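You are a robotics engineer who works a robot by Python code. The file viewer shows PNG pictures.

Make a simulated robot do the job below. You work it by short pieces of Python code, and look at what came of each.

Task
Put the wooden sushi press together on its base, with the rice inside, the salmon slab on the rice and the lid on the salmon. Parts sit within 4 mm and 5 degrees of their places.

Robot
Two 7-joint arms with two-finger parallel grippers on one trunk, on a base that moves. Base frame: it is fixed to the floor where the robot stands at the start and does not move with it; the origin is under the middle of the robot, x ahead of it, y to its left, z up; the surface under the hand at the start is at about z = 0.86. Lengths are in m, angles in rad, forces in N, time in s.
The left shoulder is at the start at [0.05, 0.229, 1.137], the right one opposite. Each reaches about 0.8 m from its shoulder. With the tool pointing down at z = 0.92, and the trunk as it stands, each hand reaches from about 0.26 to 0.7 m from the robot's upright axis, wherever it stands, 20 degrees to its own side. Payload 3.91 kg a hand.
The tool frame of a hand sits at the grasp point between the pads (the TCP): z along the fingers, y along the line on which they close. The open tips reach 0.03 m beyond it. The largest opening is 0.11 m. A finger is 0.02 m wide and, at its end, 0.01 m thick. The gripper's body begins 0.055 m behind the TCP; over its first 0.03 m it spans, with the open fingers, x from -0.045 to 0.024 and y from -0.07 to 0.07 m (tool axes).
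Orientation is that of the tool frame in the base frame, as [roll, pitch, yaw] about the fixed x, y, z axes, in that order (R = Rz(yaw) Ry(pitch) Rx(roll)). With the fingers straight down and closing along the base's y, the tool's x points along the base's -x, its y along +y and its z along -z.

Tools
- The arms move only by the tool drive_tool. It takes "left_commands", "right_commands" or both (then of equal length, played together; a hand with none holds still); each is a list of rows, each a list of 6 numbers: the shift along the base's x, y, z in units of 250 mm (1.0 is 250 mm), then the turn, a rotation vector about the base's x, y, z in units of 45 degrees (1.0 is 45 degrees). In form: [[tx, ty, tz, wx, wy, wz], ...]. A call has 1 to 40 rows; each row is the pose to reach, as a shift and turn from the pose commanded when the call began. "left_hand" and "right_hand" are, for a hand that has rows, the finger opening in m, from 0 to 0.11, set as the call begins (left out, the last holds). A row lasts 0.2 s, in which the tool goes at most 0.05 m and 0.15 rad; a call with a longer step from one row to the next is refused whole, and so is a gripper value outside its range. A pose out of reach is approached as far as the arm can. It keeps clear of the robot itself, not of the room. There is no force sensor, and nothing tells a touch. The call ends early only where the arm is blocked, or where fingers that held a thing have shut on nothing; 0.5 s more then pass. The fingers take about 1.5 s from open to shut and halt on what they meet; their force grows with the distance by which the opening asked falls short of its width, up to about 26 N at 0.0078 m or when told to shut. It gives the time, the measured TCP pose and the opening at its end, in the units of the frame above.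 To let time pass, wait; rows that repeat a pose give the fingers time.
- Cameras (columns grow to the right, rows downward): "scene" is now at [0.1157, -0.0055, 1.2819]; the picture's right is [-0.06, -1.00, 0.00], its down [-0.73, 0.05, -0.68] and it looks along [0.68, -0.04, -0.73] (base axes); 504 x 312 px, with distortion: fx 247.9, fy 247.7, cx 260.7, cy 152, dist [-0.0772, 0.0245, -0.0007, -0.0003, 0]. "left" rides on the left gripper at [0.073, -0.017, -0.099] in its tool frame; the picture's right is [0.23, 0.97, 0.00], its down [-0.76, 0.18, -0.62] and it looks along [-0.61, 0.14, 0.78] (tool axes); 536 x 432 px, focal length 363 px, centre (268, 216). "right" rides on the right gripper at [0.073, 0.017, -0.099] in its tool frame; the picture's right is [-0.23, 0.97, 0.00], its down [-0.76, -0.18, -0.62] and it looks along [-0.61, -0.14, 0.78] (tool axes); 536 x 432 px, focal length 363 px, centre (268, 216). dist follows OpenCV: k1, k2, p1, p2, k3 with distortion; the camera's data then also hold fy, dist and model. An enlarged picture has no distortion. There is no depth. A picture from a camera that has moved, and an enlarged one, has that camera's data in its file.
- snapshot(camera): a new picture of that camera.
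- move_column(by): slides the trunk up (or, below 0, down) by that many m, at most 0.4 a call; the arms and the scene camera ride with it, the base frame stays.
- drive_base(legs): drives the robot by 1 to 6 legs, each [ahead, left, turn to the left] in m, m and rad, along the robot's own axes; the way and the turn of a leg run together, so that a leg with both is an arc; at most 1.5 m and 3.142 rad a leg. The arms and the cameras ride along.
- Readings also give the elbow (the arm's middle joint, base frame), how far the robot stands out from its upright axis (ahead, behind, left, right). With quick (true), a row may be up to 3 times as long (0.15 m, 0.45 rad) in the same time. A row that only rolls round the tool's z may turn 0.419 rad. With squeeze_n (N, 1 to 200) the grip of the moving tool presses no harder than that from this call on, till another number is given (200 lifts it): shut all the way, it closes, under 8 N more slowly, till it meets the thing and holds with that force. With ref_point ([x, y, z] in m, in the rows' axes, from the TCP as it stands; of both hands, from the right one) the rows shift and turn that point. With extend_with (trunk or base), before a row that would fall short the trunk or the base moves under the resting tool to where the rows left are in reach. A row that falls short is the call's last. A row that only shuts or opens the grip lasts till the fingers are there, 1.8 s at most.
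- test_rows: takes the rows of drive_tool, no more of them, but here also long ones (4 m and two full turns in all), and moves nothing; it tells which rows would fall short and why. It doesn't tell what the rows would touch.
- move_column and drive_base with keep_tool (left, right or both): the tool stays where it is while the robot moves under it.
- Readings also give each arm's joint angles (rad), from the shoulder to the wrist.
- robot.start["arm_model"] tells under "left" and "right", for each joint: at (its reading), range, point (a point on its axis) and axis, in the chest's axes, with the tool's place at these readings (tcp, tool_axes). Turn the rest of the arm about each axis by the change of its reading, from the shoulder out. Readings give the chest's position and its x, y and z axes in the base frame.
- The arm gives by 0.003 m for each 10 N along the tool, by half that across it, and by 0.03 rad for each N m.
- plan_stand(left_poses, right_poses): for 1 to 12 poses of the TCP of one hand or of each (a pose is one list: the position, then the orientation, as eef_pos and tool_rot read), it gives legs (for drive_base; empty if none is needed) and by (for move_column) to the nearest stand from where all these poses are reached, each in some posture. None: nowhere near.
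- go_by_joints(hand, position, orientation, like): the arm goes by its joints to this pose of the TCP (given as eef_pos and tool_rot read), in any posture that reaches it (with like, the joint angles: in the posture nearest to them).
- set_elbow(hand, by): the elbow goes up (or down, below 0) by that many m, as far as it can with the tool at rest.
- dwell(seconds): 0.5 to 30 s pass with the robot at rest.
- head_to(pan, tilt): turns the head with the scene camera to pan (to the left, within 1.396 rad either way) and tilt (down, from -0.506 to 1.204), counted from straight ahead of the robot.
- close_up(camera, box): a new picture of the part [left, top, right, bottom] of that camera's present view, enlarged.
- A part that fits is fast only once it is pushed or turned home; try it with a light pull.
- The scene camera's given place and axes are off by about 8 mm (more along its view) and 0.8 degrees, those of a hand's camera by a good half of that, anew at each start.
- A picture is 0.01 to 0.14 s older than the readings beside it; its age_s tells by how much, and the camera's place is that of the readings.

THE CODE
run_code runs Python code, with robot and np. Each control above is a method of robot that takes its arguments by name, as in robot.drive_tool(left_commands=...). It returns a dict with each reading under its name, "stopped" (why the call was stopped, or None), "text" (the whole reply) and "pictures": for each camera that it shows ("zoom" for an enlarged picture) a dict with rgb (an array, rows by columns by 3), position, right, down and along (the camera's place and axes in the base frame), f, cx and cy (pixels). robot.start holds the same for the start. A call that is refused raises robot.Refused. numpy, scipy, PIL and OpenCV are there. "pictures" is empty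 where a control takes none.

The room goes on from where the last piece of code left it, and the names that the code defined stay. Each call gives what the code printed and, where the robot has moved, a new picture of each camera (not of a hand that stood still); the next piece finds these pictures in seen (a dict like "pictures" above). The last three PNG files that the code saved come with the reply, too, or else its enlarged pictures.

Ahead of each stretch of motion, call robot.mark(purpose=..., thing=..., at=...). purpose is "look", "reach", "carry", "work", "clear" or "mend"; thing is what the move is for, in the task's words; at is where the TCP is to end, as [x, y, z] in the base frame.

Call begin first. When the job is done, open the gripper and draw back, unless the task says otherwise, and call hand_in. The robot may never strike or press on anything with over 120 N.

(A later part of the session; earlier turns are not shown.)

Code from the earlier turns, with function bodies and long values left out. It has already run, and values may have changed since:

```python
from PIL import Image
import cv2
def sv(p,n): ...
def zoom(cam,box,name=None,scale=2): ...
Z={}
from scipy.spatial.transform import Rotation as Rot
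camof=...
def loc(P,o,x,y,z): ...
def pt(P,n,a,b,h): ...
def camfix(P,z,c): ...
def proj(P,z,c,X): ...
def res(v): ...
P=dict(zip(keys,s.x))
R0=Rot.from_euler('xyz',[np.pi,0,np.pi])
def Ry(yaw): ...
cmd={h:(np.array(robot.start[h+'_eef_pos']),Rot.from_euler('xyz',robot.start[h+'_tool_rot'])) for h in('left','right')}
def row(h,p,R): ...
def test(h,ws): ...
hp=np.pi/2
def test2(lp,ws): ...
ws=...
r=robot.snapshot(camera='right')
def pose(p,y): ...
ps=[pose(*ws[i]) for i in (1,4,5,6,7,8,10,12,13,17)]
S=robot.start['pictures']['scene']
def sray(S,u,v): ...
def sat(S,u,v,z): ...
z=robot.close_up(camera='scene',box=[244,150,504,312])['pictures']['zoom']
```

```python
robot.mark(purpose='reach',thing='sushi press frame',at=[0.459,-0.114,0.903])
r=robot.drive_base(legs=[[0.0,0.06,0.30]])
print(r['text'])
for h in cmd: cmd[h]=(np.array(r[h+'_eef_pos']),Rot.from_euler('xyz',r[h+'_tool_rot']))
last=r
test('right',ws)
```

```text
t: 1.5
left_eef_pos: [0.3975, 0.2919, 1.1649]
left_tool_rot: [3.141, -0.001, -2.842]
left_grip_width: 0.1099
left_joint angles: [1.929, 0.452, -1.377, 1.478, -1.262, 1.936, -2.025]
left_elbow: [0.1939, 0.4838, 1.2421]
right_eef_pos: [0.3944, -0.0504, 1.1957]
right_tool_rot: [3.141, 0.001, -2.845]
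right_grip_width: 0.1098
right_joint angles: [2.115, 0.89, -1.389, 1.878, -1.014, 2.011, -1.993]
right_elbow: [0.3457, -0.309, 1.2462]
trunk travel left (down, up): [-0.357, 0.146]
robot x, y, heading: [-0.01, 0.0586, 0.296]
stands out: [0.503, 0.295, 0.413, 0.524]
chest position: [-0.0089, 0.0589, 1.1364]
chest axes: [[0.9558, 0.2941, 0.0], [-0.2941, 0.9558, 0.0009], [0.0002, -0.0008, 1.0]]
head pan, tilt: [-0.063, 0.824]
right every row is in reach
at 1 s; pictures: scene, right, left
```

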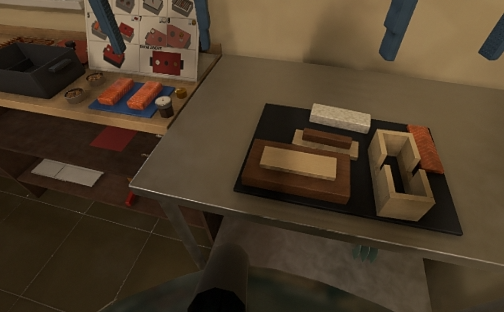

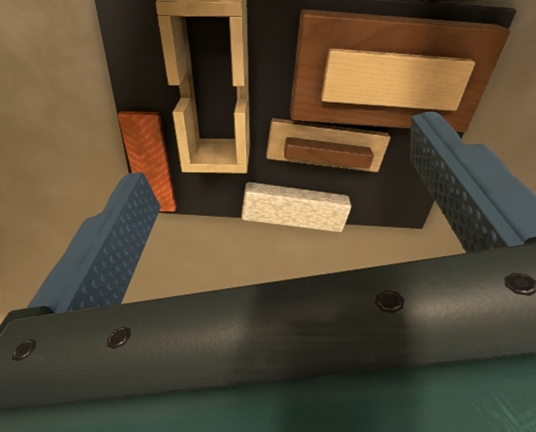

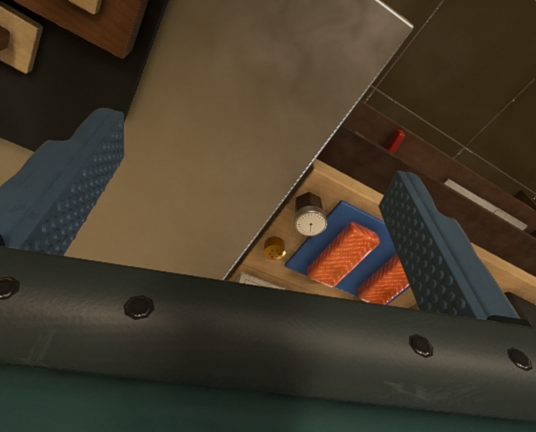

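```python
from scipy.ndimage import map_coordinates, gaussian_filter1d
Q={k:P[k] for k in 'zm bX bY bH pX pY pH fX fY fH fw fe fn fnz lX lY lH hX hY hH rX rY rH sX sY sH'.split()}
Q.update(Rb=.002,Rp=.0015,Rf=.0005,Rl=.0015,Rh=.002,Rr=.003,Rs=.002)
PRI={k:(Q[k],0.0007) for k in 'Rb Rp Rl Rh Rr Rs'.split()};PRI['Rf']=(.0005,.0002);PRI['zm']=(.866,.01)
for c,s_ in (('scene',1),('left',.55),('right',.55)):
    for i in range(6): Q[c+str(i)]=P[c+str(i)];PRI[c+str(i)]=(0,s_*(0.005 if i<3 else 0.008))
    Q[c+'F']=0.;PRI[c+'F']=(0,.002)
KIND={}
for o in 'bflrs':
    KIND[o+'0']='mat'
    for a in 'xyt': Q[o+'0'+a]=P[o+a]
def boxes(Q,o):
    B=lambda x,y,z0,X,Y,H,r,m:(np.array([x,y,z0+H/2]),np.array([X,Y,H])/2,r,m)
    if o=='b': return [B(0,0,0,Q['bX'],Q['bY'],Q['bH'],Q['Rb'],'d'),B(0,0,Q['bH'],Q['pX'],Q['pY'],Q['pH'],Q['Rp'],'w')]
    if o=='l': return [B(0,0,0,Q['lX'],Q['lY'],Q['lH'],Q['Rl'],'w'),B(0,0,Q['lH'],Q['hX'],Q['hY'],Q['hH'],Q['Rh'],'d')]
    if o=='r': return [B(0,0,0,Q['rX'],Q['rY'],Q['rH'],Q['Rr'],'r')]
    if o=='s': return [B(0,0,0,Q['sX'],Q['sY'],Q['sH'],Q['Rs'],'s')]
    X,Y,H,w,e,n,nz,r=[Q[k] for k in 'fX fY fH fw fe fn fnz Rf'.split()]
    L=[B(a*(X-e)/2,0,0,e,Y,H,r,'f') for a in(1,-1)]+[B(0,b*(Y-w)/2,0,X-2*e,w,nz,r,'f') for b in(1,-1)]
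    l=(X-2*e-n)/2
    return L+[B(a*(n+l)/2,b*(Y-w)/2,nz,l,w,H-nz,r,'f') for a in(1,-1) for b in(1,-1)]
def rv(v): return cv2.Rodrigues(np.array(v,float))[0]
def toolpose(Q,V):
    g=V['grp'];d=np.array([Q[g+'T'+str(i)] for i in range(6)])
    return V['tp']+d[:3],rv(d[3:])@V['tR']
M0=R0.as_matrix()
def objpose(Q,k,V=None):
    Rz=rv([0,0,Q[k+'t']])
    if KIND[k]=='mat': return np.array([Q[k+'x'],Q[k+'y'],Q['zm']]),Rz
    p=np.array([Q[k+'x'],Q[k+'y'],Q[k+'z']]);R=rv([Q[k+'a'],Q[k+'b'],0])@Rz
    if KIND[k]=='free': return p,R
    tp,tR=toolpose(Q,V);U=tR@M0.T   # upright hand frame
    return tp+U@p,U@R
def campose(Q,V):
    p,R=camfix(Q,V['z'],V['cam']);g=V['grp']
    if V['cam']=='right':
        d=np.array([Q[g+'T'+str(i)] for i in range(6)]);D=rv(d[3:])
        return V['tp']+d[:3]+D@(p-V['tp']),D@R
    d=np.array([Q[g+V['cam']+str(i)] for i in range(6)])
    return p+d[:3],rv(d[3:])@R
def pj(Q,V,X,cp=None):
    p,R=cp or campose(Q,V);q=(np.atleast_2d(X)-p)@R;z=V['z'];f=z['f']*(1+Q[V['cam']+'F'])
    return np.stack([f*q[:,0]/q[:,2]+z['cx']-.5,f*q[:,1]/q[:,2]+z['cy']-.5],1)
VIEWS=[];STATE={o:o+'0' for o in 'bflrs'}
def addview(z,cam,grp,rd):
    for nm,sp,sr in (('T',.0005,.001),)+(((cam,.0007,.0015),) if cam!='right' else ()):
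        for i in range(6):
            k=grp+nm+str(i)
            if k not in Q: Q[k]=0.;PRI[k]=(0,(sp if i<3 else sr)*(3 if grp=='g0' and i in(0,1,5) else 1))
    V=dict(z=z,cam=cam,grp=grp,st=dict(STATE),tp=np.array(rd['right_eef_pos']),tR=Rot.from_euler('xyz',rd['right_tool_rot']).as_matrix(),w=rd['right_grip_width'],img=z['rgb'].astype(np.float32))
    VIEWS.append(V);return V
E3=np.eye(3)
def edgepts(Q,V,o,D,cp):
    p,R=objpose(Q,V['st'][o],V);bs=boxes(Q,o)
    C=np.array([b[0] for b in bs])[D['b']];H=np.array([b[1] for b in bs])[D['b']];r=np.array([b[2] for b in bs])[D['b']][:,None]
    n=D['n1']+D['n2'];c=C+H*(n+D['e']*D['s'][:,None])-r*n
    v=(cp[0]-p)@R-c;m=np.cross(v,D['e']);m/=np.linalg.norm(m,axis=1)[:,None];m*=np.sign((m*n).sum(1))[:,None]
    m=np.where(D['cr'][:,None],n/2**.5,m)
    return p+(c+r*m)@R.T
def hit(X,cam,p,R,c,h):
    o=(X-p)@R-c;d=(cam-X)@R;d=np.where(abs(d)<1e-12,1e-12,d)
    a=(-h-o)/d;b=(h-o)/d;t0=np.minimum(a,b).max(1);t1=np.maximum(a,b).min(1)
    return (t1>np.maximum(t0,0))&(t0<1)
def samples(Q,V,step=.004):
    cp=campose(Q,V);out={};z=V['z'];Hh,W=z['rgb'].shape[:2]
    allb=[(o,i,*objpose(Q,k,V),b) for o,k in V['st'].items() for i,b in enumerate(boxes(Q,o))]
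    tp,tR=toolpose(Q,V);w=V['w']
    gb=[(np.array([0,s*(w/2+.008),-.013]),np.array([.013,.0105,.046])) for s in(1,-1)]
    if V['cam']!='right': gb+=[(np.array([-.01,0,-.07]),np.array([.04,.078,.022])),(np.array([.025,0,-.2]),np.array([.085,.07,.125]))]
    for o,k in V['st'].items():
        p,R=objpose(Q,k,V);cl=(cp[0]-p)@R;L=[];bs=boxes(Q,o)
        for bi,(c,h,r,m) in enumerate(bs):
            for ax in range(3):
                i,j=(ax+1)%3,(ax+2)%3
                for a in(1,-1):
                    for b in(1,-1):
                        n1,n2=a*E3[i],b*E3[j];v=cl-(c+h*(n1+n2));v/=np.linalg.norm(v);v1,v2=v@n1,v@n2
                        if max(v1,v2)<=0.03 or abs(min(v1,v2))<.02: continue
                        hl=h[ax]-r-.002
                        if hl<=0: continue
                        N=max(1,int(2*hl/step))
                        for s in ((np.arange(N)+.5)/N*2-1)*hl/h[ax]: L.append((bi,n1,n2,E3[ax],s,min(v1,v2)>0,c+h*(n1+n2+E3[ax]*s),bi*100+ax*10+(a+1)+(b+1)//2))
        D={kk:np.array([l[i] for l in L]) for i,kk in enumerate(['b','n1','n2','e','s','cr','x','id'])}
        ok=np.ones(len(L),bool)
        if o=='f':
            for sg in(1,-1):
                y=D['x']+sg*.0003*(D['n1']-D['n2'])
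                for c,h,r,m in bs: ok&=~(abs(y-c)<h).all(1)
        X=edgepts(Q,V,o,D,cp);Xo=X+(cp[0]-X)/np.linalg.norm(cp[0]-X,axis=1)[:,None]*.003
        for o2,i2,p2,R2,b in allb:
            ok&=~(hit(Xo,cp[0],p2,R2,b[0],b[1]+(0 if o2==o=='f' else .0008)-(.0006 if o2==o=='f' else 0))&~((o2==o)&(D['b']==i2)))
        for c,h in gb: ok&=~hit(X,cp[0],tp,tR,c,h)
        ok&=((X-cp[0])@cp[1][:,2]>.02)
        uv=pj(Q,V,X,cp);t=pj(Q,V,X+.001*D['e']@R.T,cp)-uv;t/=np.linalg.norm(t,axis=1)[:,None]
        ok&=(uv[:,0]>6)&(uv[:,0]<W-7)&(uv[:,1]>6)&(uv[:,1]<Hh-7)
        if V['cam']!='scene':
            u0=(uv[:,0]-z['cx'])/z['f']*362.7+268;v0=(uv[:,1]-z['cy'])/z['f']*362.7+216
            ok&=v0<((318-u0*.142 if V['cam']=='right' else 246+u0*.142)-8)
        if V['cam']=='left':
            im=V['img'];bl=cv2.dilate(((im[...,2]>im[...,0]+6)).astype('uint8'),np.ones((25,25)))
            ok&=bl[np.clip(uv[:,1],0,Hh-1).astype(int),np.clip(uv[:,0],0,W-1).astype(int)]==0
        D.update(uv=uv,t=t,n=np.stack([-t[:,1],t[:,0]],1),sc=z['f']/((X-cp[0])@cp[1][:,2])/1000)
        if ok.sum(): out[o]={kk:vv[ok] for kk,vv in D.items()}
    return out
def match(Q,V,mm):
    S=samples(Q,V);V['S']={}
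    for o,D in S.items():
        if o in V.get('skip',''): continue
        rad=np.maximum(2.5,mm*D['sc']);Rm=int(rad.max()+4);ss=np.arange(-Rm,Rm+.01,.5);tt=np.arange(-3,4)
        G=D['uv'][:,None,None,:]+ss[None,:,None,None]*D['n'][:,None,None,:]+tt[None,None,:,None]*D['t'][:,None,None,:]
        pr=np.stack([map_coordinates(V['img'][...,c],[G[...,1],G[...,0]],order=1,mode='nearest').mean(2) for c in range(3)],-1)
        g=np.linalg.norm(gaussian_filter1d(pr,1.5,axis=1,order=1),axis=2)*2
        pk=np.zeros_like(g,bool);pk[:,1:-1]=(g[:,1:-1]>=g[:,2:])&(g[:,1:-1]>g[:,:-2])
        sc=g*pk*np.exp(-.5*(ss[None]/rad[:,None]/.7)**2)*(abs(ss[None])<=rad[:,None]);i=np.clip(sc.argmax(1),1,len(ss)-2);a=np.arange(len(i))
        den=g[a,i-1]-2*g[a,i]+g[a,i+1];off=ss[i]+.25*(g[a,i-1]-g[a,i+1])/np.where(abs(den)<1e-6,-1,den)
        ok=(sc[a,i]>0)&(g[a,i]>3.5)
        D['m']=D['uv']+off[:,None]*D['n']
        bot=((D['n1']+D['n2'])[:,2]<-.5)
        sm=np.where(D['cr'],.3 if o=='f' else 1.2,np.where(bot,.3 if o=='f' else .7,.15))
        cnt=np.array([(D['id']==q).sum() for q in D['id']])
        D['sig']=np.hypot(.35,sm*D['sc']);D['wt']=1/np.sqrt(np.maximum(1,cnt/4))
        if ok.sum(): V['S'][o]={kk:vv[ok] for kk,vv in D.items()}
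def vres(Q,V):
    cp=campose(Q,V);r=[np.zeros(0)]
    for o,D in V['S'].items(): r.append(((pj(Q,V,edgepts(Q,V,o,D,cp),cp)-D['m'])*D['n']).sum(1)/D['sig'])
    return np.concatenate(r)
class Tr(dict):
    def __getitem__(s,k): s.used.add(k);return dict.__getitem__(s,k)
def solve(views,free=None,it=3):
    global SD,COV,KS
    dep=[]
    for V in views:
        T=Tr(Q);T.used=set();vres(T,V);dep.append([k for k in T.used if free is None or free(k)])
    ks=sorted(set(sum(dep,[])));ix={k:i for i,k in enumerate(ks)}
    for _ in range(it):
        A=np.zeros((len(ks),)*2);b=np.zeros(len(ks))
        for V,d in zip(views,dep):
            r=vres(Q,V)
            if not len(r) or not d: continue
            w=np.concatenate([D['wt'] for D in V['S'].values()])/np.sqrt(1+(r/1.5)**2);J=[]
            for k in d:
                Q[k]+=1e-6;J.append((vres(Q,V)-r)/1e-6*w);Q[k]-=1e-6
            J=np.array(J);ii=[ix[k] for k in d];A[np.ix_(ii,ii)]+=J@J.T;b[ii]+=J@(r*w)
        for k in ks:
            m,s=PRI.get(k,(Q[k],.02));A[ix[k],ix[k]]+=1/s**2;b[ix[k]]+=(Q[k]-m)/s**2
        COV=np.linalg.inv(A);dx=-COV@b
        for k,v in zip(ks,dx): Q[k]+=v
    SD=dict(zip(ks,np.sqrt(np.diag(COV))));KS=ks
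def fit(new,mms=(4,2.5,1.5,1),free=None,views=None):
    for mm in mms:
        for V in new: match(Q,V,mm)
        solve(views or [V for V in VIEWS if 'S' in V],free,2)
def show(ks): print('  '.join(f"{k}={Q[k]*1000:.1f}±{SD.get(k,0)*1000:.1f}" for k in (ks.split() if isinstance(ks,str) else ks)))
def draw(V,name,s=2,gam=.75):
    im=cv2.resize((255*(V['z']['rgb']/255)**gam).astype('uint8'),None,fx=s,fy=s,interpolation=cv2.INTER_CUBIC)
    for o,D in samples(Q,V,.003).items():
        for u in D['uv']: cv2.circle(im,tuple((((u+.5)*s-.5)*16).round().astype(int).tolist()),20,(0,255,255),-1,cv2.LINE_AA,4)
    Image.fromarray(im).save(name)
for k in Z:
    if k!='all': addview(Z[k],camof[k],'g0',robot.start)
fit(VIEWS,(2,1.2,1))
def look(cam,bxs,grp): return [addview(zoom(cam,b),cam,grp,last) for b in bxs]
new=look('right',[[100,0,330,185],[280,0,520,193],[230,100,400,240],[80,95,240,224]],'g1')+look('scene',[[235,130,360,210],[285,98,380,162],[330,118,480,224]],'g1')
fit(new);fit(VIEWS,(1,1))
DIM='zm bX bY bH pX pY pH fX fY fH fw fe fn fnz lX lY lH hX hY hH rX rY rH sX sY sH Rb Rp Rf Rl Rh Rr Rs'
def report():
    show(DIM);show([k+a for k in STATE.values() for a in 'xyztab' if k+a in Q]);show([c+i for c in('right','scene') for i in '012345F'])
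    print([ (V['grp'],len(vres(Q,V)),round(float(np.median(abs(vres(Q,V)))),2)) for V in VIEWS[-10:]])
report();draw(new[0],'a.png');draw(new[1],'b.png');draw(new[6],'c.png')
```

```text
zm=865.2±3.5  bX=110.7±0.8  bY=210.7±1.6  bH=29.5±0.3  pX=52.2±0.4  pY=150.4±1.1  pH=12.1±0.2  fX=173.8±1.3  fY=75.8±0.6  fH=65.6±0.5  fw=11.1±0.1  fe=11.2±0.1  fn=28.3±0.2  fnz=23.2±0.3  lX=52.5±0.5  lY=150.4±1.1  lH=11.5±0.2  hX=19.8±0.3  hY=109.9±0.8  hH=24.3±0.3  rX=50.1±0.5  rY=148.1±1.1  rH=27.3±0.4  sX=148.0±1.2  sY=50.1±0.4  sH=10.1±0.3  Rb=3.2±0.3  Rp=2.0±0.4  Rf=0.5±0.1  Rl=2.0±0.4  Rh=2.8±0.4  Rr=3.6±0.5  Rs=2.4±0.3
b0x=433.4±2.4  b0y=82.7±2.0  b0t=-0.6±3.0  f0x=456.7±2.5  f0y=-113.0±2.1  f0t=56.9±2.9  l0x=529.8±2.9  l0y=29.2±2.0  l0t=-63.9±3.0  r0x=625.5±3.5  r0y=-0.9±2.1  r0t=-85.3±3.3  s0x=576.3±3.2  s0y=-203.5±2.6  s0t=51.6±3.1
right0=-0.6±1.9  right1=1.2±1.9  right2=-1.8±1.9  right3=11.2±1.1  right4=-9.1±2.0  right5=-6.5±2.4  rightF=-0.2±1.3  scene0=5.3±2.0  scene1=-0.6±2.0  scene2=-4.3±2.0  scene3=-6.4±1.3  scene4=-1.8±2.3  scene5=-0.3±2.4  sceneF=-0.4±1.3
[('g0', 387, 0.23), ('g0', 233, 0.15), ('g0', 181, 0.21), ('g1', 627, 0.27), ('g1', 539, 0.24), ('g1', 473, 0.27), ('g1', 229, 0.21), ('g1', 441, 0.26), ('g1', 355, 0.25), ('g1', 676, 0.28)]
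at 1 s; pictures: a.png, b.png, c.png
```

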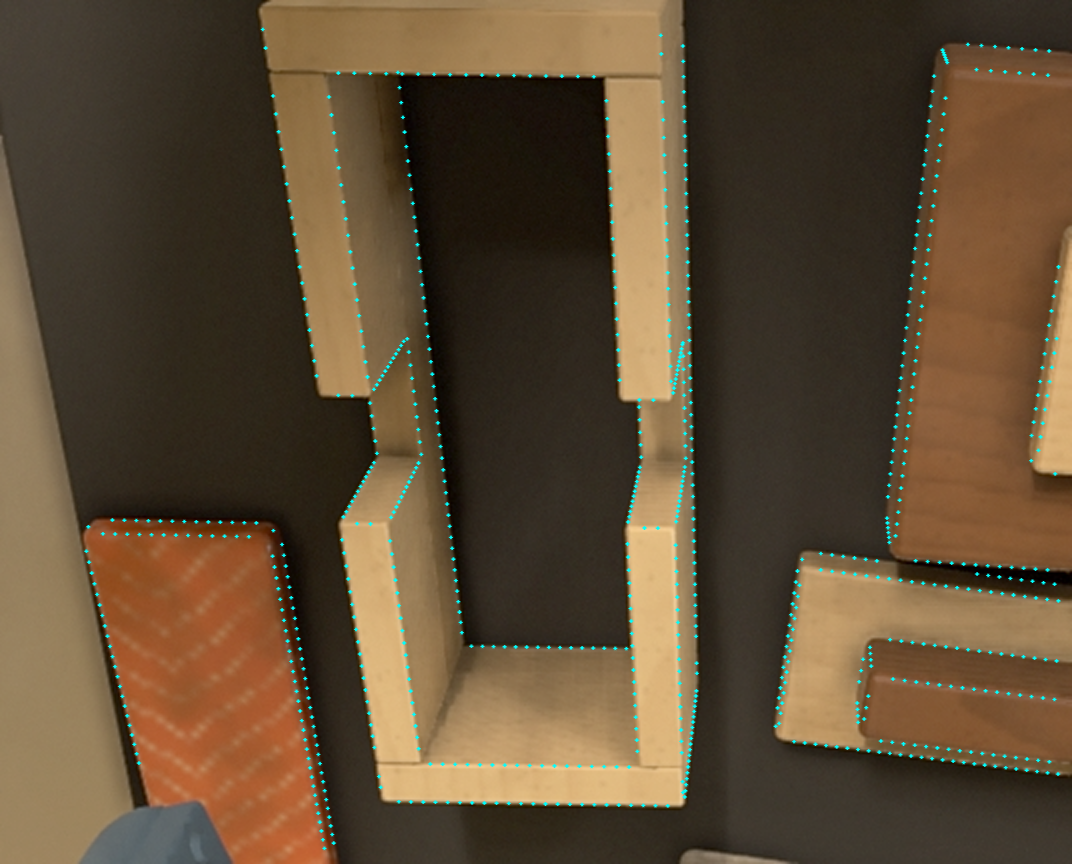

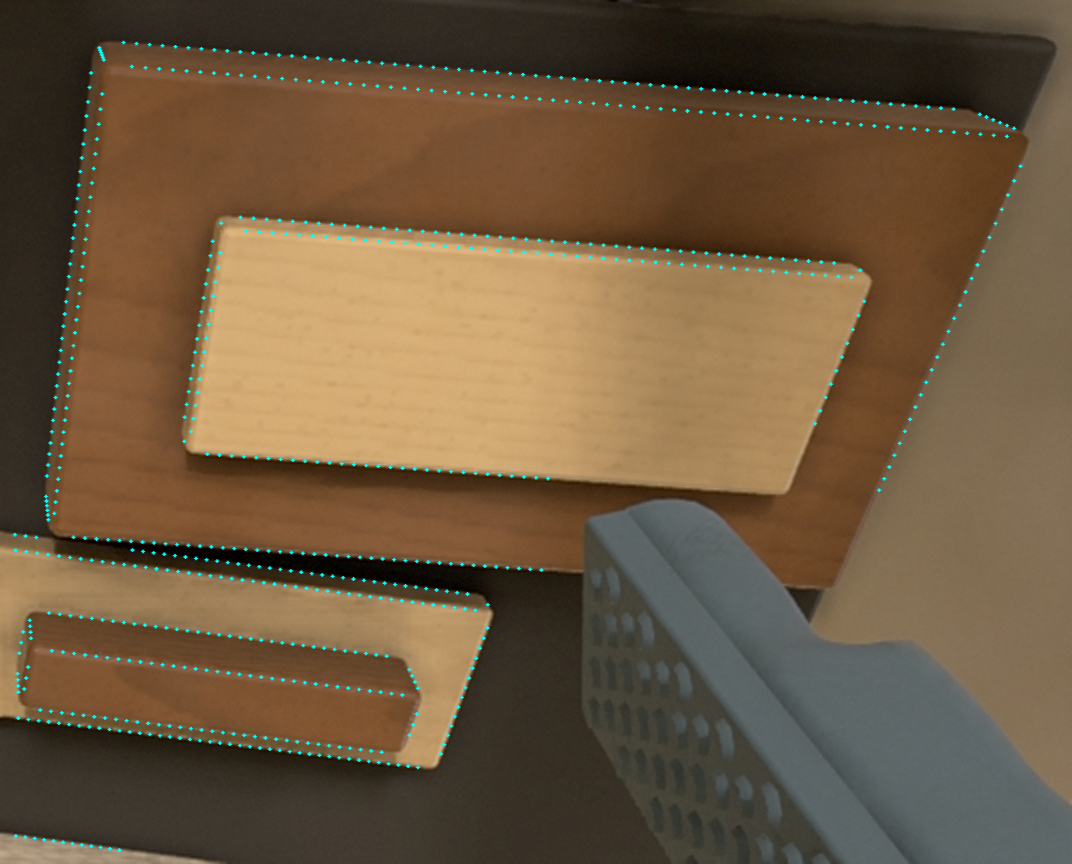

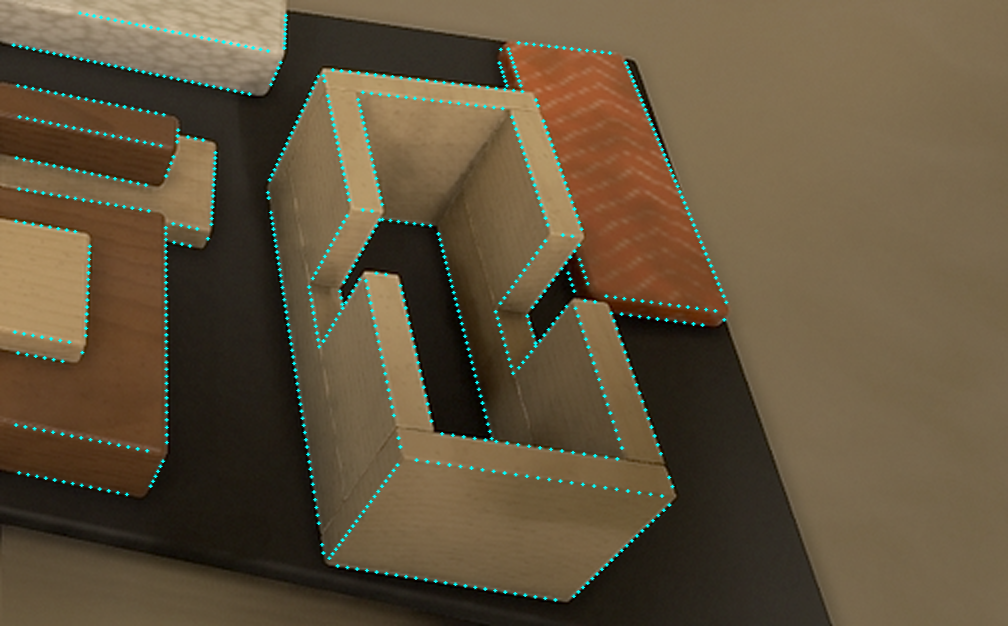

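```python
def path(wps,v=.045,w=.135,blend=.025,ease=True):
    p0,r0=cmd['right'];ps=[p0]+[np.array(p,float) for p,_ in wps];rs=[r0]+[y if isinstance(y,Rot) else Ry(y) for _,y in wps]
    X=np.array([np.r_[p,(r*r0.inv()).as_rotvec()] for p,r in zip(ps,rs)])
    cost=lambda d:np.maximum(np.linalg.norm(d[:,:3],axis=1)/v,np.linalg.norm(d[:,3:],axis=1)/w)
    pts=[X[0]]
    for i in range(1,len(X)-1):
        a=X[i]+(X[i-1]-X[i])*min(.5,blend/max(1e-6,np.linalg.norm((X[i-1]-X[i])[:3])));b=X[i]+(X[i+1]-X[i])*min(.5,blend/max(1e-6,np.linalg.norm((X[i+1]-X[i])[:3])))
        pts+=[(1-t)**2*a+2*t*(1-t)*X[i]+t*t*b for t in np.linspace(0,1,9)]
    pts=np.array(pts+[X[-1]]);s=np.r_[0,np.cumsum(cost(np.diff(pts,axis=0))+1e-9)]
    n=int(np.ceil(s[-1]+(1.0 if ease else 0)));st=np.ones(n)
    if ease and n>1: st[0]=.6;st[-1]=.4
    u=np.cumsum(st)/st.sum()*s[-1]
    Y=np.stack([np.interp(u,s,pts[:,k]) for k in range(6)],1)
    return [list((y[:3]-p0)/.25)+list(y[3:]/(np.pi/4)) for y in Y],(ps[-1],rs[-1])
def stat(r):
    e=(Rot.from_euler('xyz',r['right_tool_rot'])*cmd['right'][1].inv()).as_rotvec()
    print('t',r['t'],'stopped',r['stopped'],'pos',r['right_eef_pos'],'rot',r['right_tool_rot'],'grip',r['right_grip_width'],'err mm',((np.array(r['right_eef_pos'])-cmd['right'][0])*1000).round(1),'mrad',(e*1000).round(1),'elbow',r['right_elbow'],'base',r['robot x, y, heading'])
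def go(wps,v=.045,w=.135,blend=.025,ease=True,**kw):
    global last
    rows,end=path(wps,v,w,blend,ease)
    last=robot.drive_tool(right_commands=rows,**kw);cmd['right']=end;stat(last)
def grip(wd,n=1,**kw):
    global last
    last=robot.drive_tool(right_commands=[[0]*6]*n,right_hand=wd,**kw);stat(last)
robot.mark(purpose='reach',thing='sushi press frame',at=[Q['f0x'],Q['f0y'],Q['zm']+.036])
go([([Q['f0x'],Q['f0y'],1.03],Q['f0t']),([Q['f0x'],Q['f0y'],.985],Q['f0t'])],right_hand=.10)
new=look('right',[[0,0,536,432],[130,0,430,242]],'g2')+look('scene',[[235,110,380,210],[330,100,480,224]],'g2')
fit(new);fit(VIEWS,(1,));report();draw(new[0],'a.png')
```

```text
t 3.3 stopped None pos [0.4566, -0.1122, 0.9861] rot [-3.14, -0.003, -3.083] grip 0.1 err mm [-0.1  0.8  1.1] mrad [-1.8  2.9  1.7] elbow [0.312, -0.3747, 1.1664] base [-0.01, 0.0589, 0.296]
zm=864.3±2.1  bX=110.9±0.4  bY=211.1±0.6  bH=29.5±0.2  pX=52.4±0.3  pY=150.7±0.5  pH=12.2±0.2  fX=174.2±0.5  fY=76.0±0.2  fH=65.8±0.2  fw=11.1±0.1  fe=11.3±0.1  fn=28.3±0.1  fnz=23.1±0.2  lX=52.5±0.3  lY=150.8±0.4  lH=11.4±0.2  hX=20.0±0.3  hY=110.2±0.3  hH=24.4±0.2  rX=50.1±0.4  rY=148.4±0.4  rH=27.3±0.3  sX=148.5±0.5  sY=50.2±0.2  sH=10.2±0.2  Rb=3.1±0.3  Rp=2.1±0.3  Rf=0.6±0.1  Rl=1.8±0.3  Rh=3.0±0.4  Rr=3.5±0.5  Rs=2.6±0.3
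b0x=435.0±1.8  b0y=82.0±1.7  b0t=-0.2±2.8  f0x=458.4±1.7  f0y=-114.0±1.7  f0t=57.2±2.8  l0x=531.7±1.8  l0y=28.4±1.8  l0t=-63.6±2.9  r0x=627.7±2.0  r0y=-1.6±1.9  r0t=-84.5±3.2  s0x=578.3±1.9  s0y=-204.7±1.9  s0t=52.0±2.9
right0=-2.3±1.6  right1=1.8±1.7  right2=-1.3±1.8  right3=11.3±1.1  right4=-7.3±1.8  right5=-7.5±2.3  rightF=0.1±1.2  scene0=6.2±1.8  scene1=-1.3±1.8  scene2=-3.8±1.9  scene3=-6.6±1.1  scene4=-2.1±2.1  scene5=-0.4±2.3  sceneF=-0.4±1.2
[('g1', 537, 0.24), ('g1', 473, 0.28), ('g1', 230, 0.25), ('g1', 442, 0.26), ('g1', 356, 0.26), ('g1', 677, 0.28), ('g2', 246, 0.56), ('g2', 121, 0.49), ('g2', 582, 0.24), ('g2', 483, 0.3)]
at 4 s; pictures: scene, right, a.png
```

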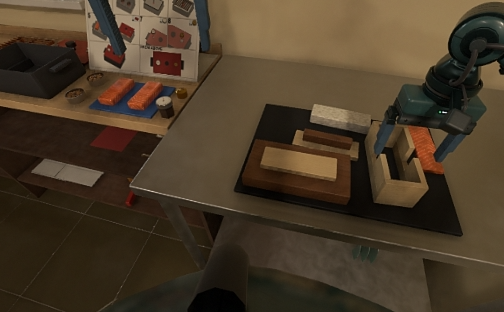

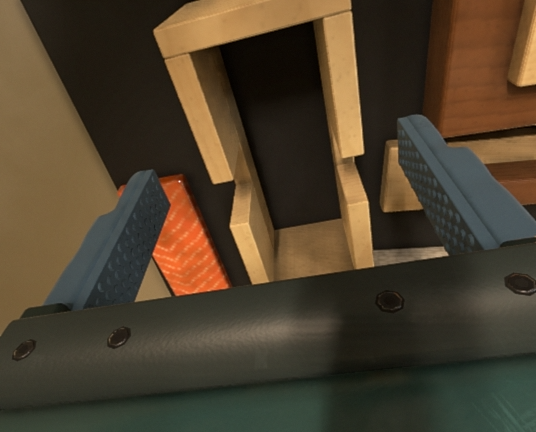

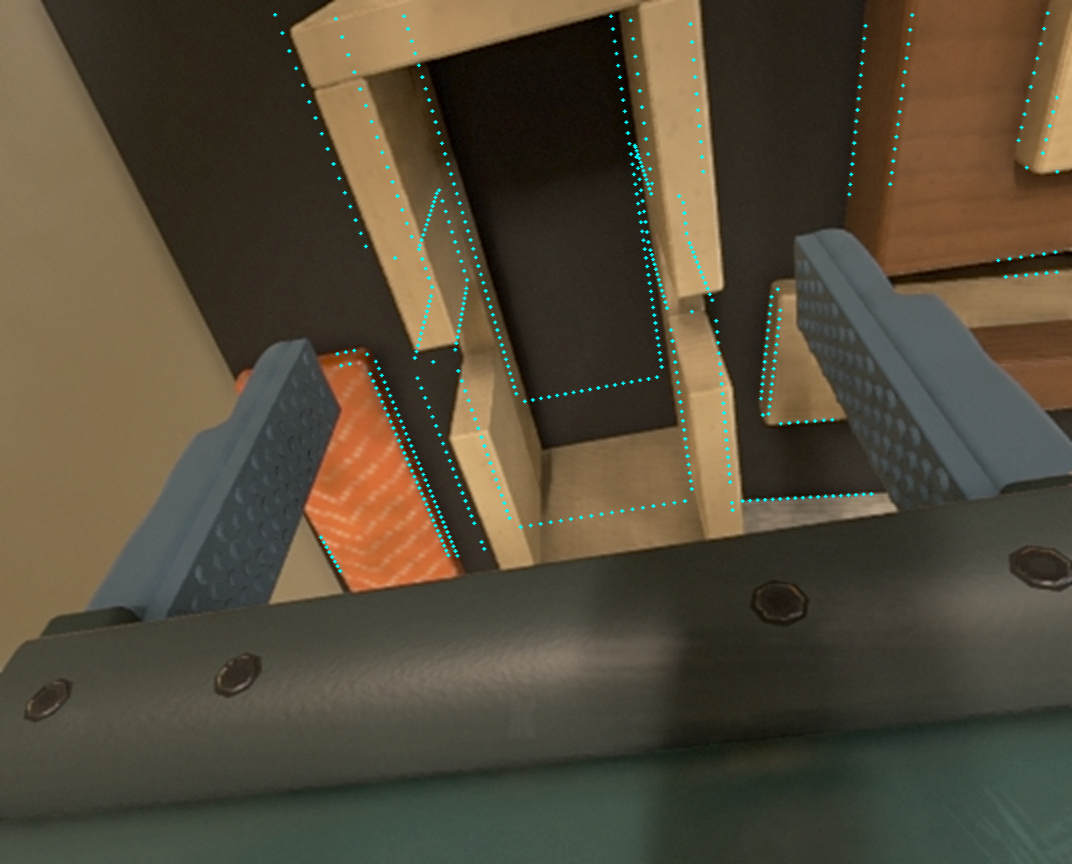

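```python
def newpose(o,k,kind,x,y,t,z=None,a=0.,b=0.,tilt=.03):
    KIND[k]=kind;STATE[o]=k;Q[k+'x']=x;Q[k+'y']=y;Q[k+'t']=t
    if kind!='mat':
        Q[k+'z']=z;Q[k+'a']=a;Q[k+'b']=b;PRI[k+'a']=(a,tilt);PRI[k+'b']=(b,tilt)
def bp(V,u,v,z,s=2):
    p,R=campose(Q,V);zz=V['z'];d=R@np.array([(u/s-zz['cx'])/zz['f'],(v/s-zz['cy'])/zz['f'],1]);return p+d*(z-p[2])/d[2]
zt=Q['zm']+Q['fH']
cs=np.array([bp(new[0],*uv,zt) for uv in [(417,350),(450,437),(724,289),(731,387)]]);c=cs.mean(0);k=bp(new[0],291,33,zt)
t=np.arctan2(*(cs[1]-k)[[1,0]]);print(cs,c,t)
newpose('f','f1','mat',c[0],c[1],t)
for V in new: V['st']=dict(STATE)
new2=look('right',[[0,0,536,432]],'g2')
fit(new+new2,(3,2,1));fit(VIEWS,(1,));report();draw(new2[0],'a.png');draw(new[3],'b.png')
```

```text
[[ 0.47042038 -0.14866964  0.93007052]
 [ 0.49855305 -0.14710248  0.93007052]
 [ 0.46600697 -0.07324527  0.93007052]
 [ 0.49428858 -0.07175791  0.93007052]] [ 0.48231724 -0.11019382  0.93007052] 0.0663318374970536
zm=864.5±2.1  bX=110.9±0.3  bY=211.0±0.6  bH=29.7±0.2  pX=52.4±0.2  pY=150.6±0.4  pH=12.2±0.2  fX=174.2±0.5  fY=75.9±0.2  fH=65.7±0.2  fw=11.1±0.1  fe=11.3±0.1  fn=28.4±0.1  fnz=22.9±0.2  lX=52.6±0.3  lY=150.7±0.4  lH=11.7±0.2  hX=20.1±0.3  hY=110.1±0.3  hH=24.2±0.2  rX=50.0±0.4  rY=148.3±0.4  rH=27.5±0.3  sX=148.5±0.5  sY=50.2±0.2  sH=10.0±0.3  Rb=3.3±0.3  Rp=2.2±0.3  Rf=0.5±0.1  Rl=2.2±0.3  Rh=3.1±0.4  Rr=3.5±0.5  Rs=2.3±0.3
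b0x=433.9±1.7  b0y=81.4±1.7  b0t=-1.3±2.8  f1x=481.2±1.7  f1y=-109.4±1.7  f1t=60.4±2.8  l0x=530.5±1.8  l0y=27.7±1.8  l0t=-64.5±2.9  r0x=626.5±1.9  r0y=-2.4±1.9  r0t=-85.0±3.1  s0x=577.1±1.9  s0y=-205.4±1.9  s0t=50.6±2.9
right0=-1.8±1.6  right1=0.8±1.7  right2=-2.0±1.8  right3=10.3±1.0  right4=-10.1±1.8  right5=-7.3±2.2  rightF=-0.2±1.2  scene0=6.2±1.7  scene1=-0.4±1.8  scene2=-4.4±1.9  scene3=-6.0±1.1  scene4=-1.1±2.1  scene5=0.5±2.2  sceneF=-0.6±1.2
[('g1', 469, 0.26), ('g1', 230, 0.2), ('g1', 437, 0.27), ('g1', 352, 0.25), ('g1', 672, 0.27), ('g2', 417, 0.88), ('g2', 245, 0.95), ('g2', 617, 0.28), ('g2', 550, 0.31), ('g2', 362, 0.55)]
at 4 s; pictures: a.png, b.png
```

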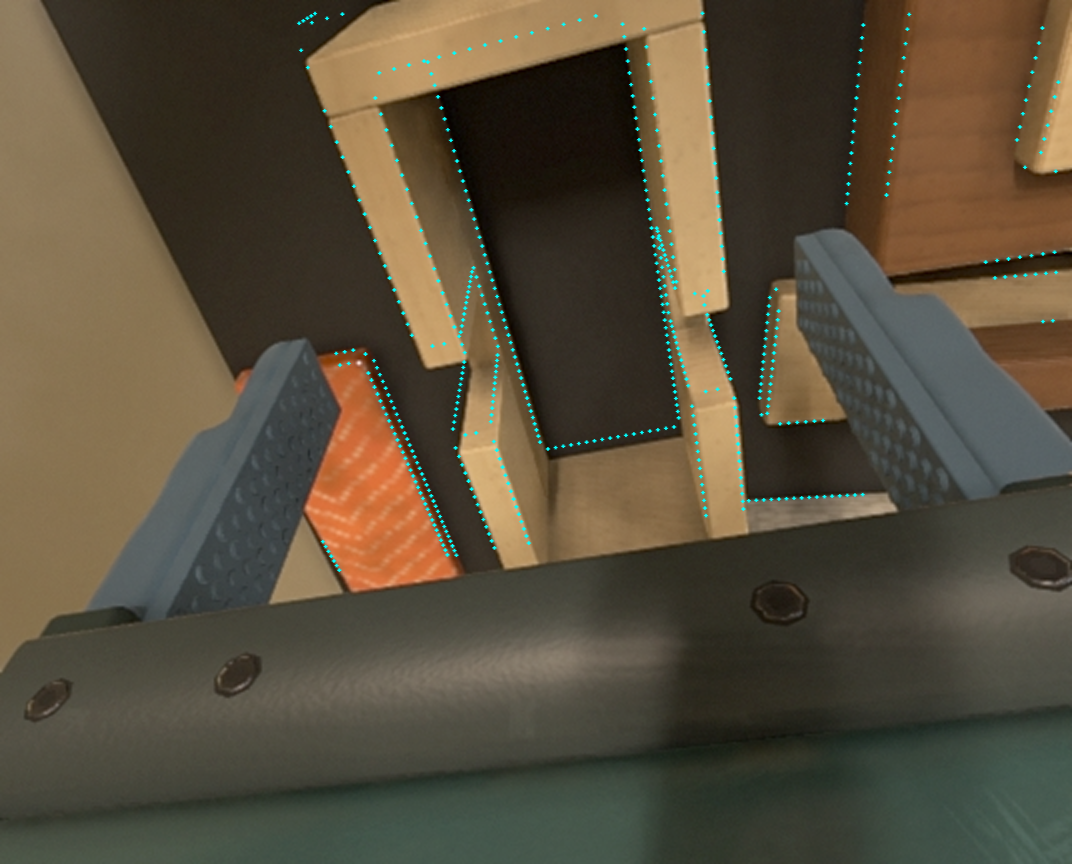

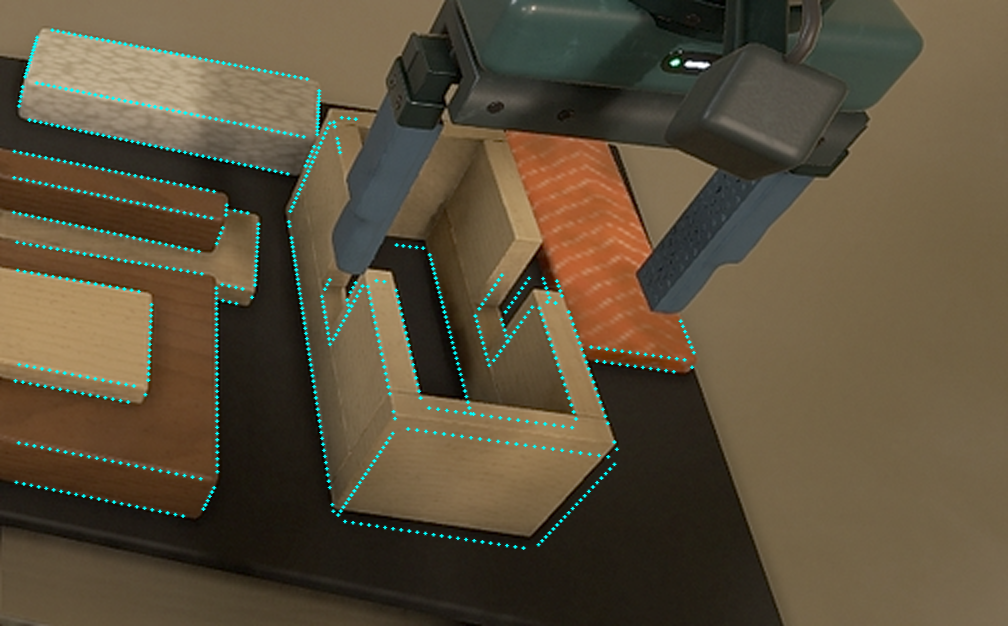

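```python
VIEWS[:]=[V for V in VIEWS if V['grp']!='g2']
old=new2[0]['z']['rgb'].astype(float)
Q['f1x']+=.006;Q['f1y']+=.001
new=look('right',[[0,0,536,432],[130,0,430,242]],'g2')+look('scene',[[235,110,380,210],[330,100,480,224]],'g2')
d=cv2.GaussianBlur(abs(new[0]['z']['rgb']-old).mean(2),(0,0),1);print('diff',d.max(),(d>20).sum())
fit(new,(3,2,1));fit(VIEWS,(1,));report();draw(new[0],'a.png');draw(new[3],'b.png')
```

```text
diff 5.518405976642482 0
zm=864.7±2.1  bX=110.8±0.3  bY=210.8±0.6  bH=29.7±0.2  pX=52.3±0.3  pY=150.5±0.4  pH=12.1±0.2  fX=173.9±0.5  fY=75.8±0.2  fH=65.7±0.2  fw=11.1±0.1  fe=11.2±0.1  fn=28.3±0.1  fnz=23.1±0.2  lX=52.6±0.3  lY=150.6±0.4  lH=11.5±0.2  hX=20.1±0.3  hY=110.0±0.3  hH=24.3±0.2  rX=50.2±0.4  rY=148.3±0.4  rH=27.2±0.3  sX=148.3±0.5  sY=50.2±0.2  sH=10.0±0.3  Rb=3.2±0.3  Rp=2.1±0.3  Rf=0.5±0.1  Rl=2.1±0.3  Rh=3.1±0.4  Rr=3.5±0.5  Rs=2.3±0.3
b0x=433.8±1.7  b0y=81.5±1.7  b0t=-1.0±2.8  f1x=486.6±1.7  f1y=-108.5±1.7  f1t=65.3±2.8  l0x=530.3±1.8  l0y=27.9±1.8  l0t=-64.4±2.9  r0x=626.2±1.9  r0y=-2.3±1.9  r0t=-85.0±3.1  s0x=576.9±1.9  s0y=-205.1±1.9  s0t=50.6±2.9
right0=-1.7±1.6  right1=0.8±1.7  right2=-2.1±1.8  right3=10.7±0.9  right4=-10.1±1.8  right5=-7.2±2.2  rightF=0.6±1.2  scene0=6.4±1.7  scene1=-0.5±1.8  scene2=-4.7±1.9  scene3=-6.3±1.1  scene4=-1.6±2.1  scene5=0.3±2.2  sceneF=0.3±1.2
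[('g1', 536, 0.23), ('g1', 470, 0.27), ('g1', 230, 0.21), ('g1', 439, 0.27), ('g1', 352, 0.25), ('g1', 674, 0.28), ('g2', 430, 0.2), ('g2', 326, 0.19), ('g2', 657, 0.2), ('g2', 640, 0.22)]
at 4 s; pictures: a.png, b.png
```

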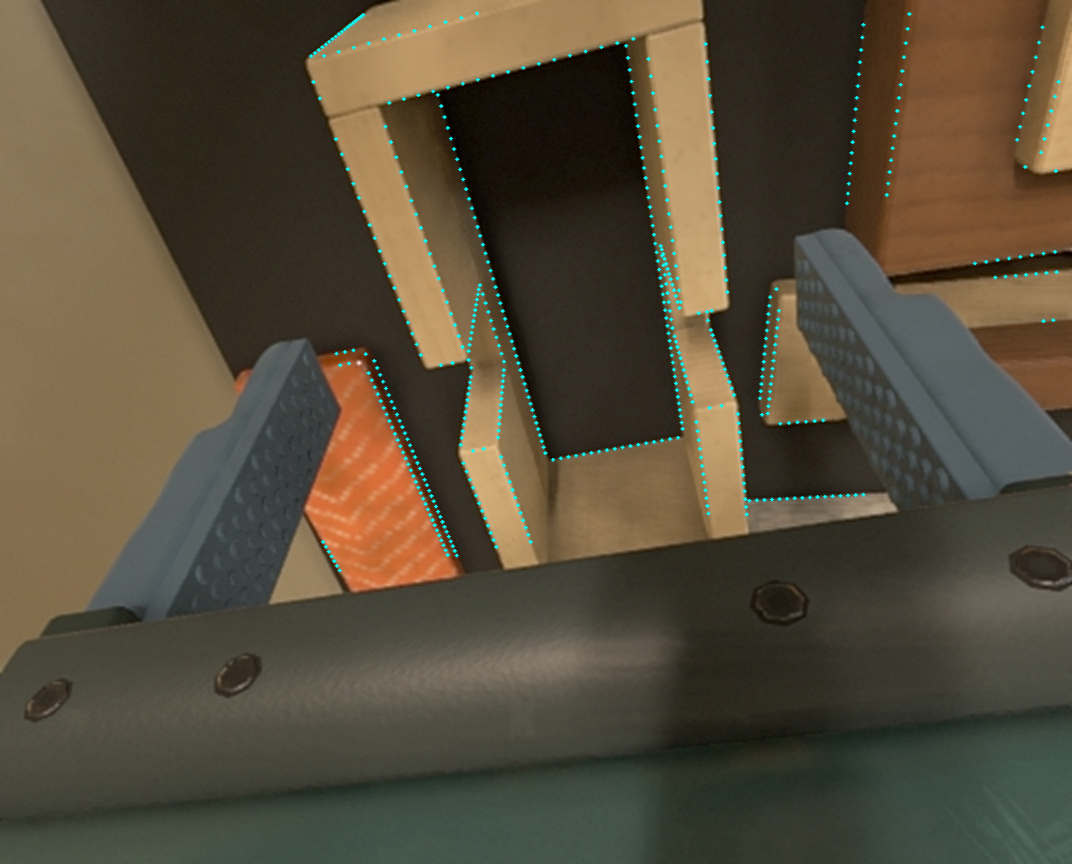

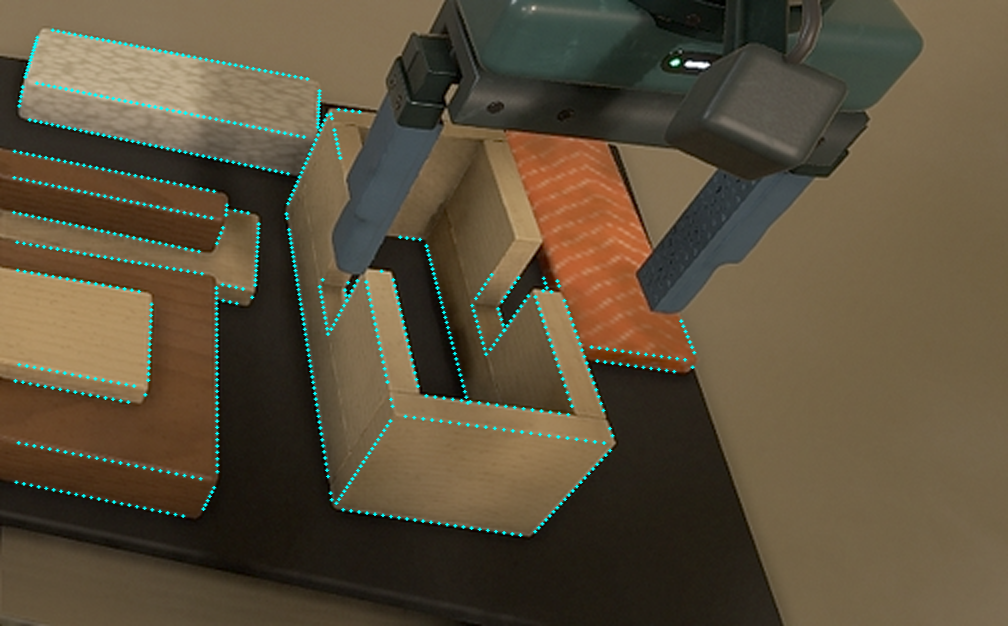

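```python
def tipview(cam,box,name):
    V=addview(zoom(cam,box),cam,VIEWS[-1]['grp'],last);VIEWS.pop()
    tp,tR=toolpose(Q,V);w=V['w']
    X=np.array([[a*.01,b*w/2,z] for a in(1,-1) for b in(1,-1) for z in(.03,.02,.01,0,-.01,-.02)])@tR.T+tp
    im=cv2.resize((255*(V['z']['rgb']/255)**.7).astype('uint8'),None,fx=2,fy=2,interpolation=cv2.INTER_CUBIC)
    for u in pj(Q,V,X): cv2.circle(im,tuple((((u+.5)*2-.5)*16).round().astype(int).tolist()),32,(255,0,0),-1,cv2.LINE_AA,4)
    Image.fromarray(im).save(name);return V
TV=[tipview('right',[70,155,200,260],'a.png'),tipview('right',[360,100,490,205],'b.png'),tipview('scene',[362,125,458,185],'c.png')]
```

```text
at 4 s; pictures: a.png, b.png, c.png
```

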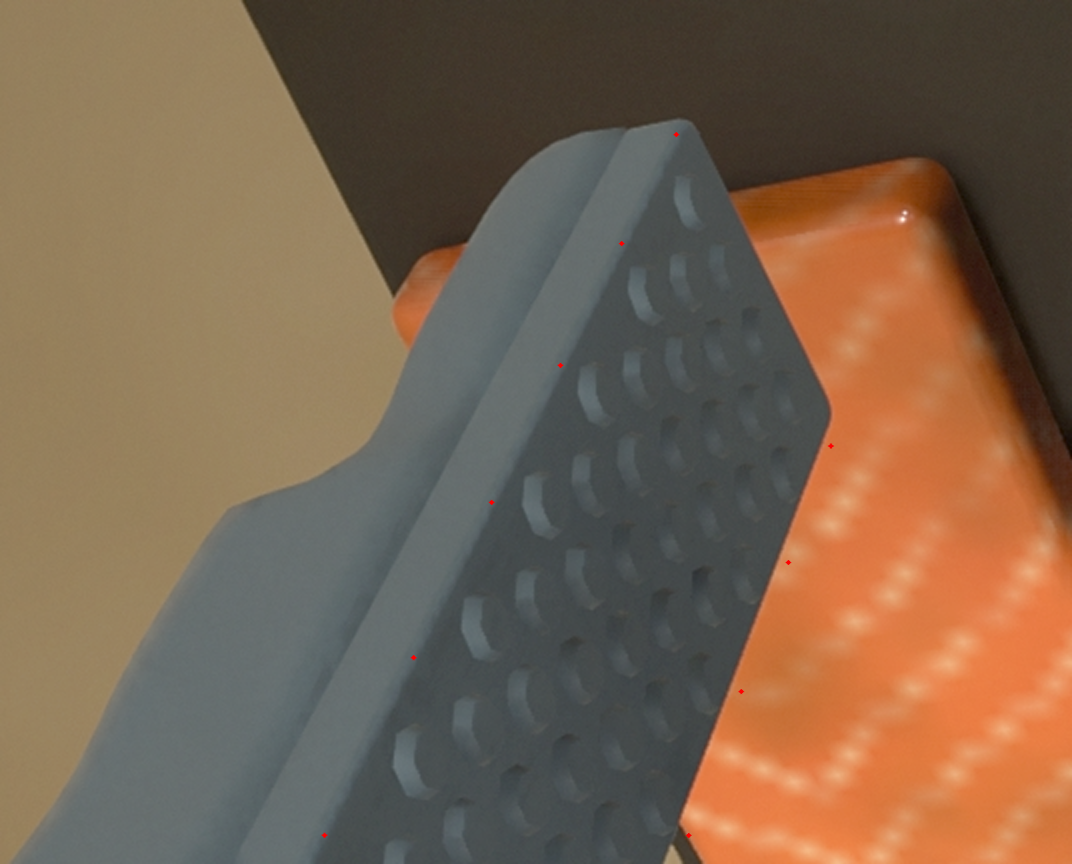

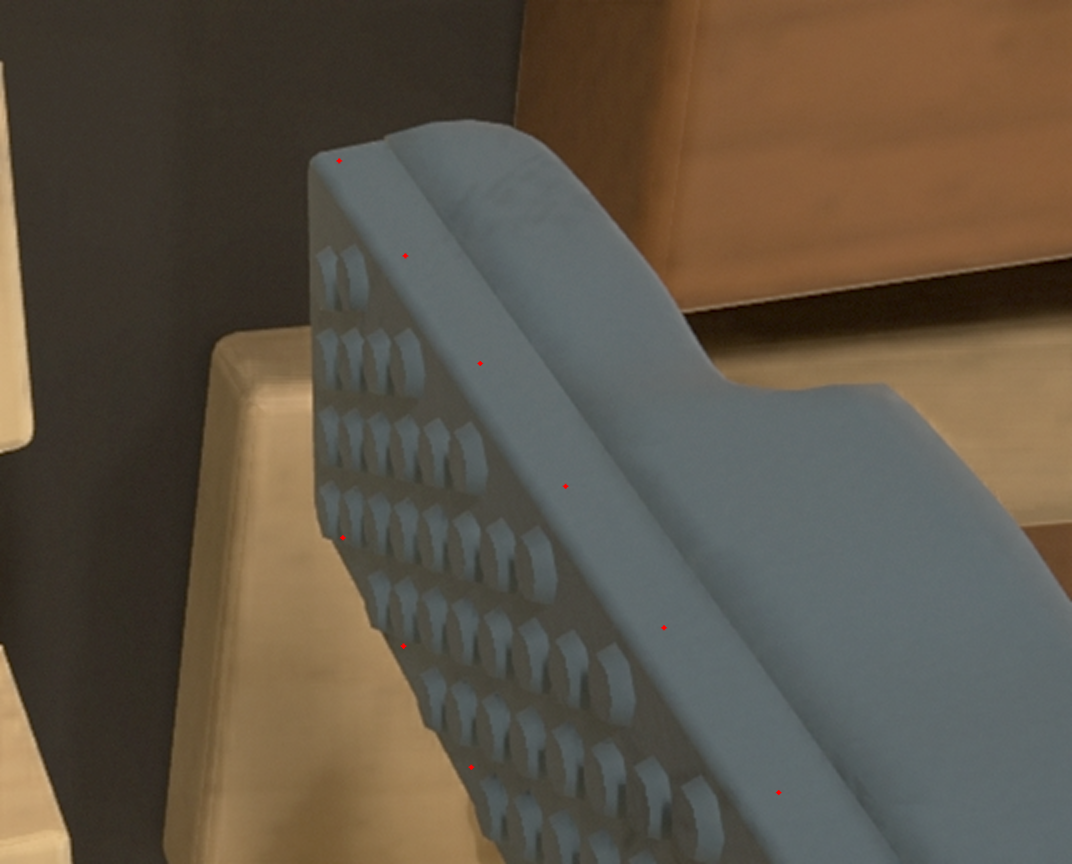

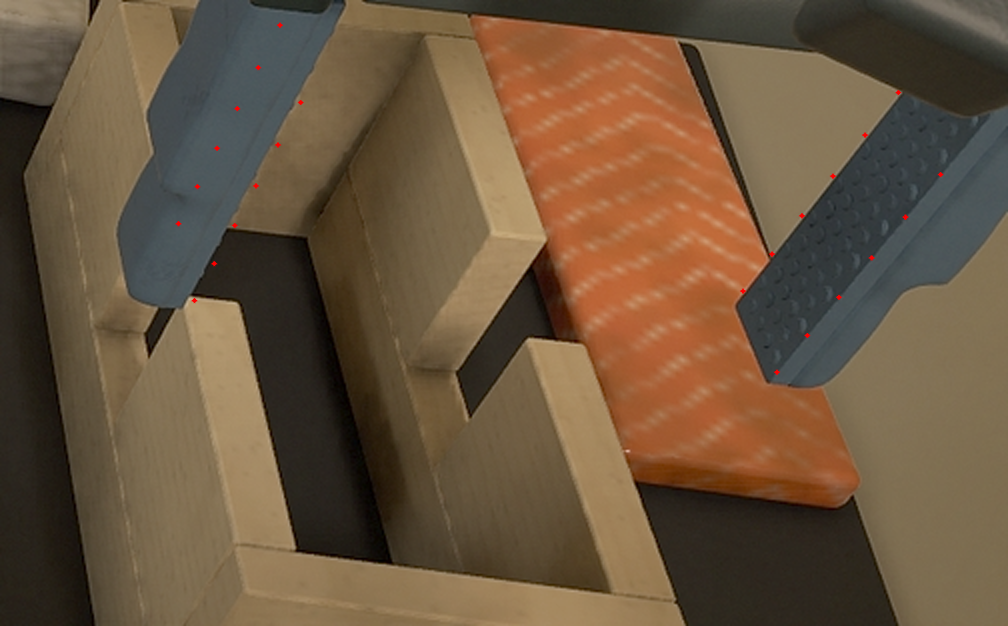

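```python
Q.update(tz=.03,thx=.01,tdy=.0003);PRI.update(tz=(.03,.0004),thx=(.01,.0003),tdy=(.0003,.0005))
_edgepts=edgepts
def edgepts(Q,V,o,D,cp):
    if o!='tip': return _edgepts(Q,V,o,D,cp)
    tp,tR=toolpose(Q,V)
    return np.stack([D['a']*Q['thx'],D['b']*(V['w']/2+Q['tdy']),0*D['a']+Q['tz']],1)@tR.T+tp
def addtips(V,L):
    L=np.repeat(np.array(L,float),2,0);n=len(L)
    V['tips']=dict(a=L[:,0],b=L[:,1],m=L[:,2:]/2-.25,n=np.tile(np.eye(2),(n//2,1)),sig=np.ones(n)*1.2,wt=np.ones(n));VIEWS.append(V)
_match=match
def match(Q,V,mm):
    _match(Q,V,mm)
    if 'tips' in V: V['S']['tip']=V['tips']
addtips(TV[0],[(1,-1,688,115),(-1,-1,834,412)]);addtips(TV[1],[(1,1,307,155),(-1,1,316,518)]);addtips(TV[2],[(-1,-1,734,306),(1,-1,770,385),(1,1,185,309)])
fit(VIEWS,(1,1));report()
for V in TV: print(vres(Q,V)[-len(V['tips']['a']):].round(1))
show('tz thx tdy')
```

```text
zm=869.0±0.9  bX=110.6±0.3  bY=210.5±0.5  bH=29.6±0.2  pX=52.2±0.2  pY=150.3±0.4  pH=12.1±0.2  fX=173.6±0.4  fY=75.7±0.2  fH=65.5±0.2  fw=11.1±0.1  fe=11.1±0.1  fn=28.4±0.1  fnz=23.1±0.1  lX=52.5±0.3  lY=150.3±0.4  lH=11.5±0.2  hX=20.1±0.3  hY=109.8±0.3  hH=24.2±0.2  rX=50.1±0.4  rY=148.0±0.4  rH=27.3±0.3  sX=148.1±0.5  sY=50.1±0.2  sH=9.8±0.2  Rb=3.2±0.3  Rp=2.1±0.3  Rf=0.4±0.1  Rl=2.1±0.3  Rh=3.0±0.4  Rr=3.6±0.5  Rs=2.3±0.3
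b0x=432.0±0.5  b0y=81.7±0.6  b0t=2.1±1.5  f1x=485.4±0.5  f1y=-107.8±0.4  f1t=68.7±1.5  l0x=528.6±0.6  l0y=28.5±0.5  l0t=-61.3±1.6  r0x=624.4±0.8  r0y=-1.3±0.5  r0t=-82.2±2.1  s0x=575.9±0.7  s0y=-204.0±0.5  s0t=53.4±1.7
right0=-1.5±0.2  right1=2.2±0.3  right2=-5.8±0.7  right3=10.4±0.9  right4=-8.2±1.1  right5=-9.9±1.0  rightF=0.8±1.1  scene0=6.9±0.9  scene1=-1.9±0.7  scene2=-8.2±1.2  scene3=-6.2±1.1  scene4=-3.6±1.4  scene5=-1.9±1.4  sceneF=0.3±1.2
[('g1', 439, 0.28), ('g1', 352, 0.25), ('g1', 674, 0.27), ('g2', 429, 0.2), ('g2', 323, 0.15), ('g2', 653, 0.22), ('g2', 631, 0.25), ('g2', 22, 0.14), ('g2', 34, 0.08), ('g2', 220, 0.17)]
[-0.1 -0.1  0.1  1.4]
[ 1.  -0.1 -1.  -0.6]
[ 0.5 -1.3 -0.9 -1.1  0.3  0.2]
tz=30.2±0.4  thx=9.8±0.1  tdy=0.3±0.2
at 4 s; pictures: none, as the robot has not moved
```

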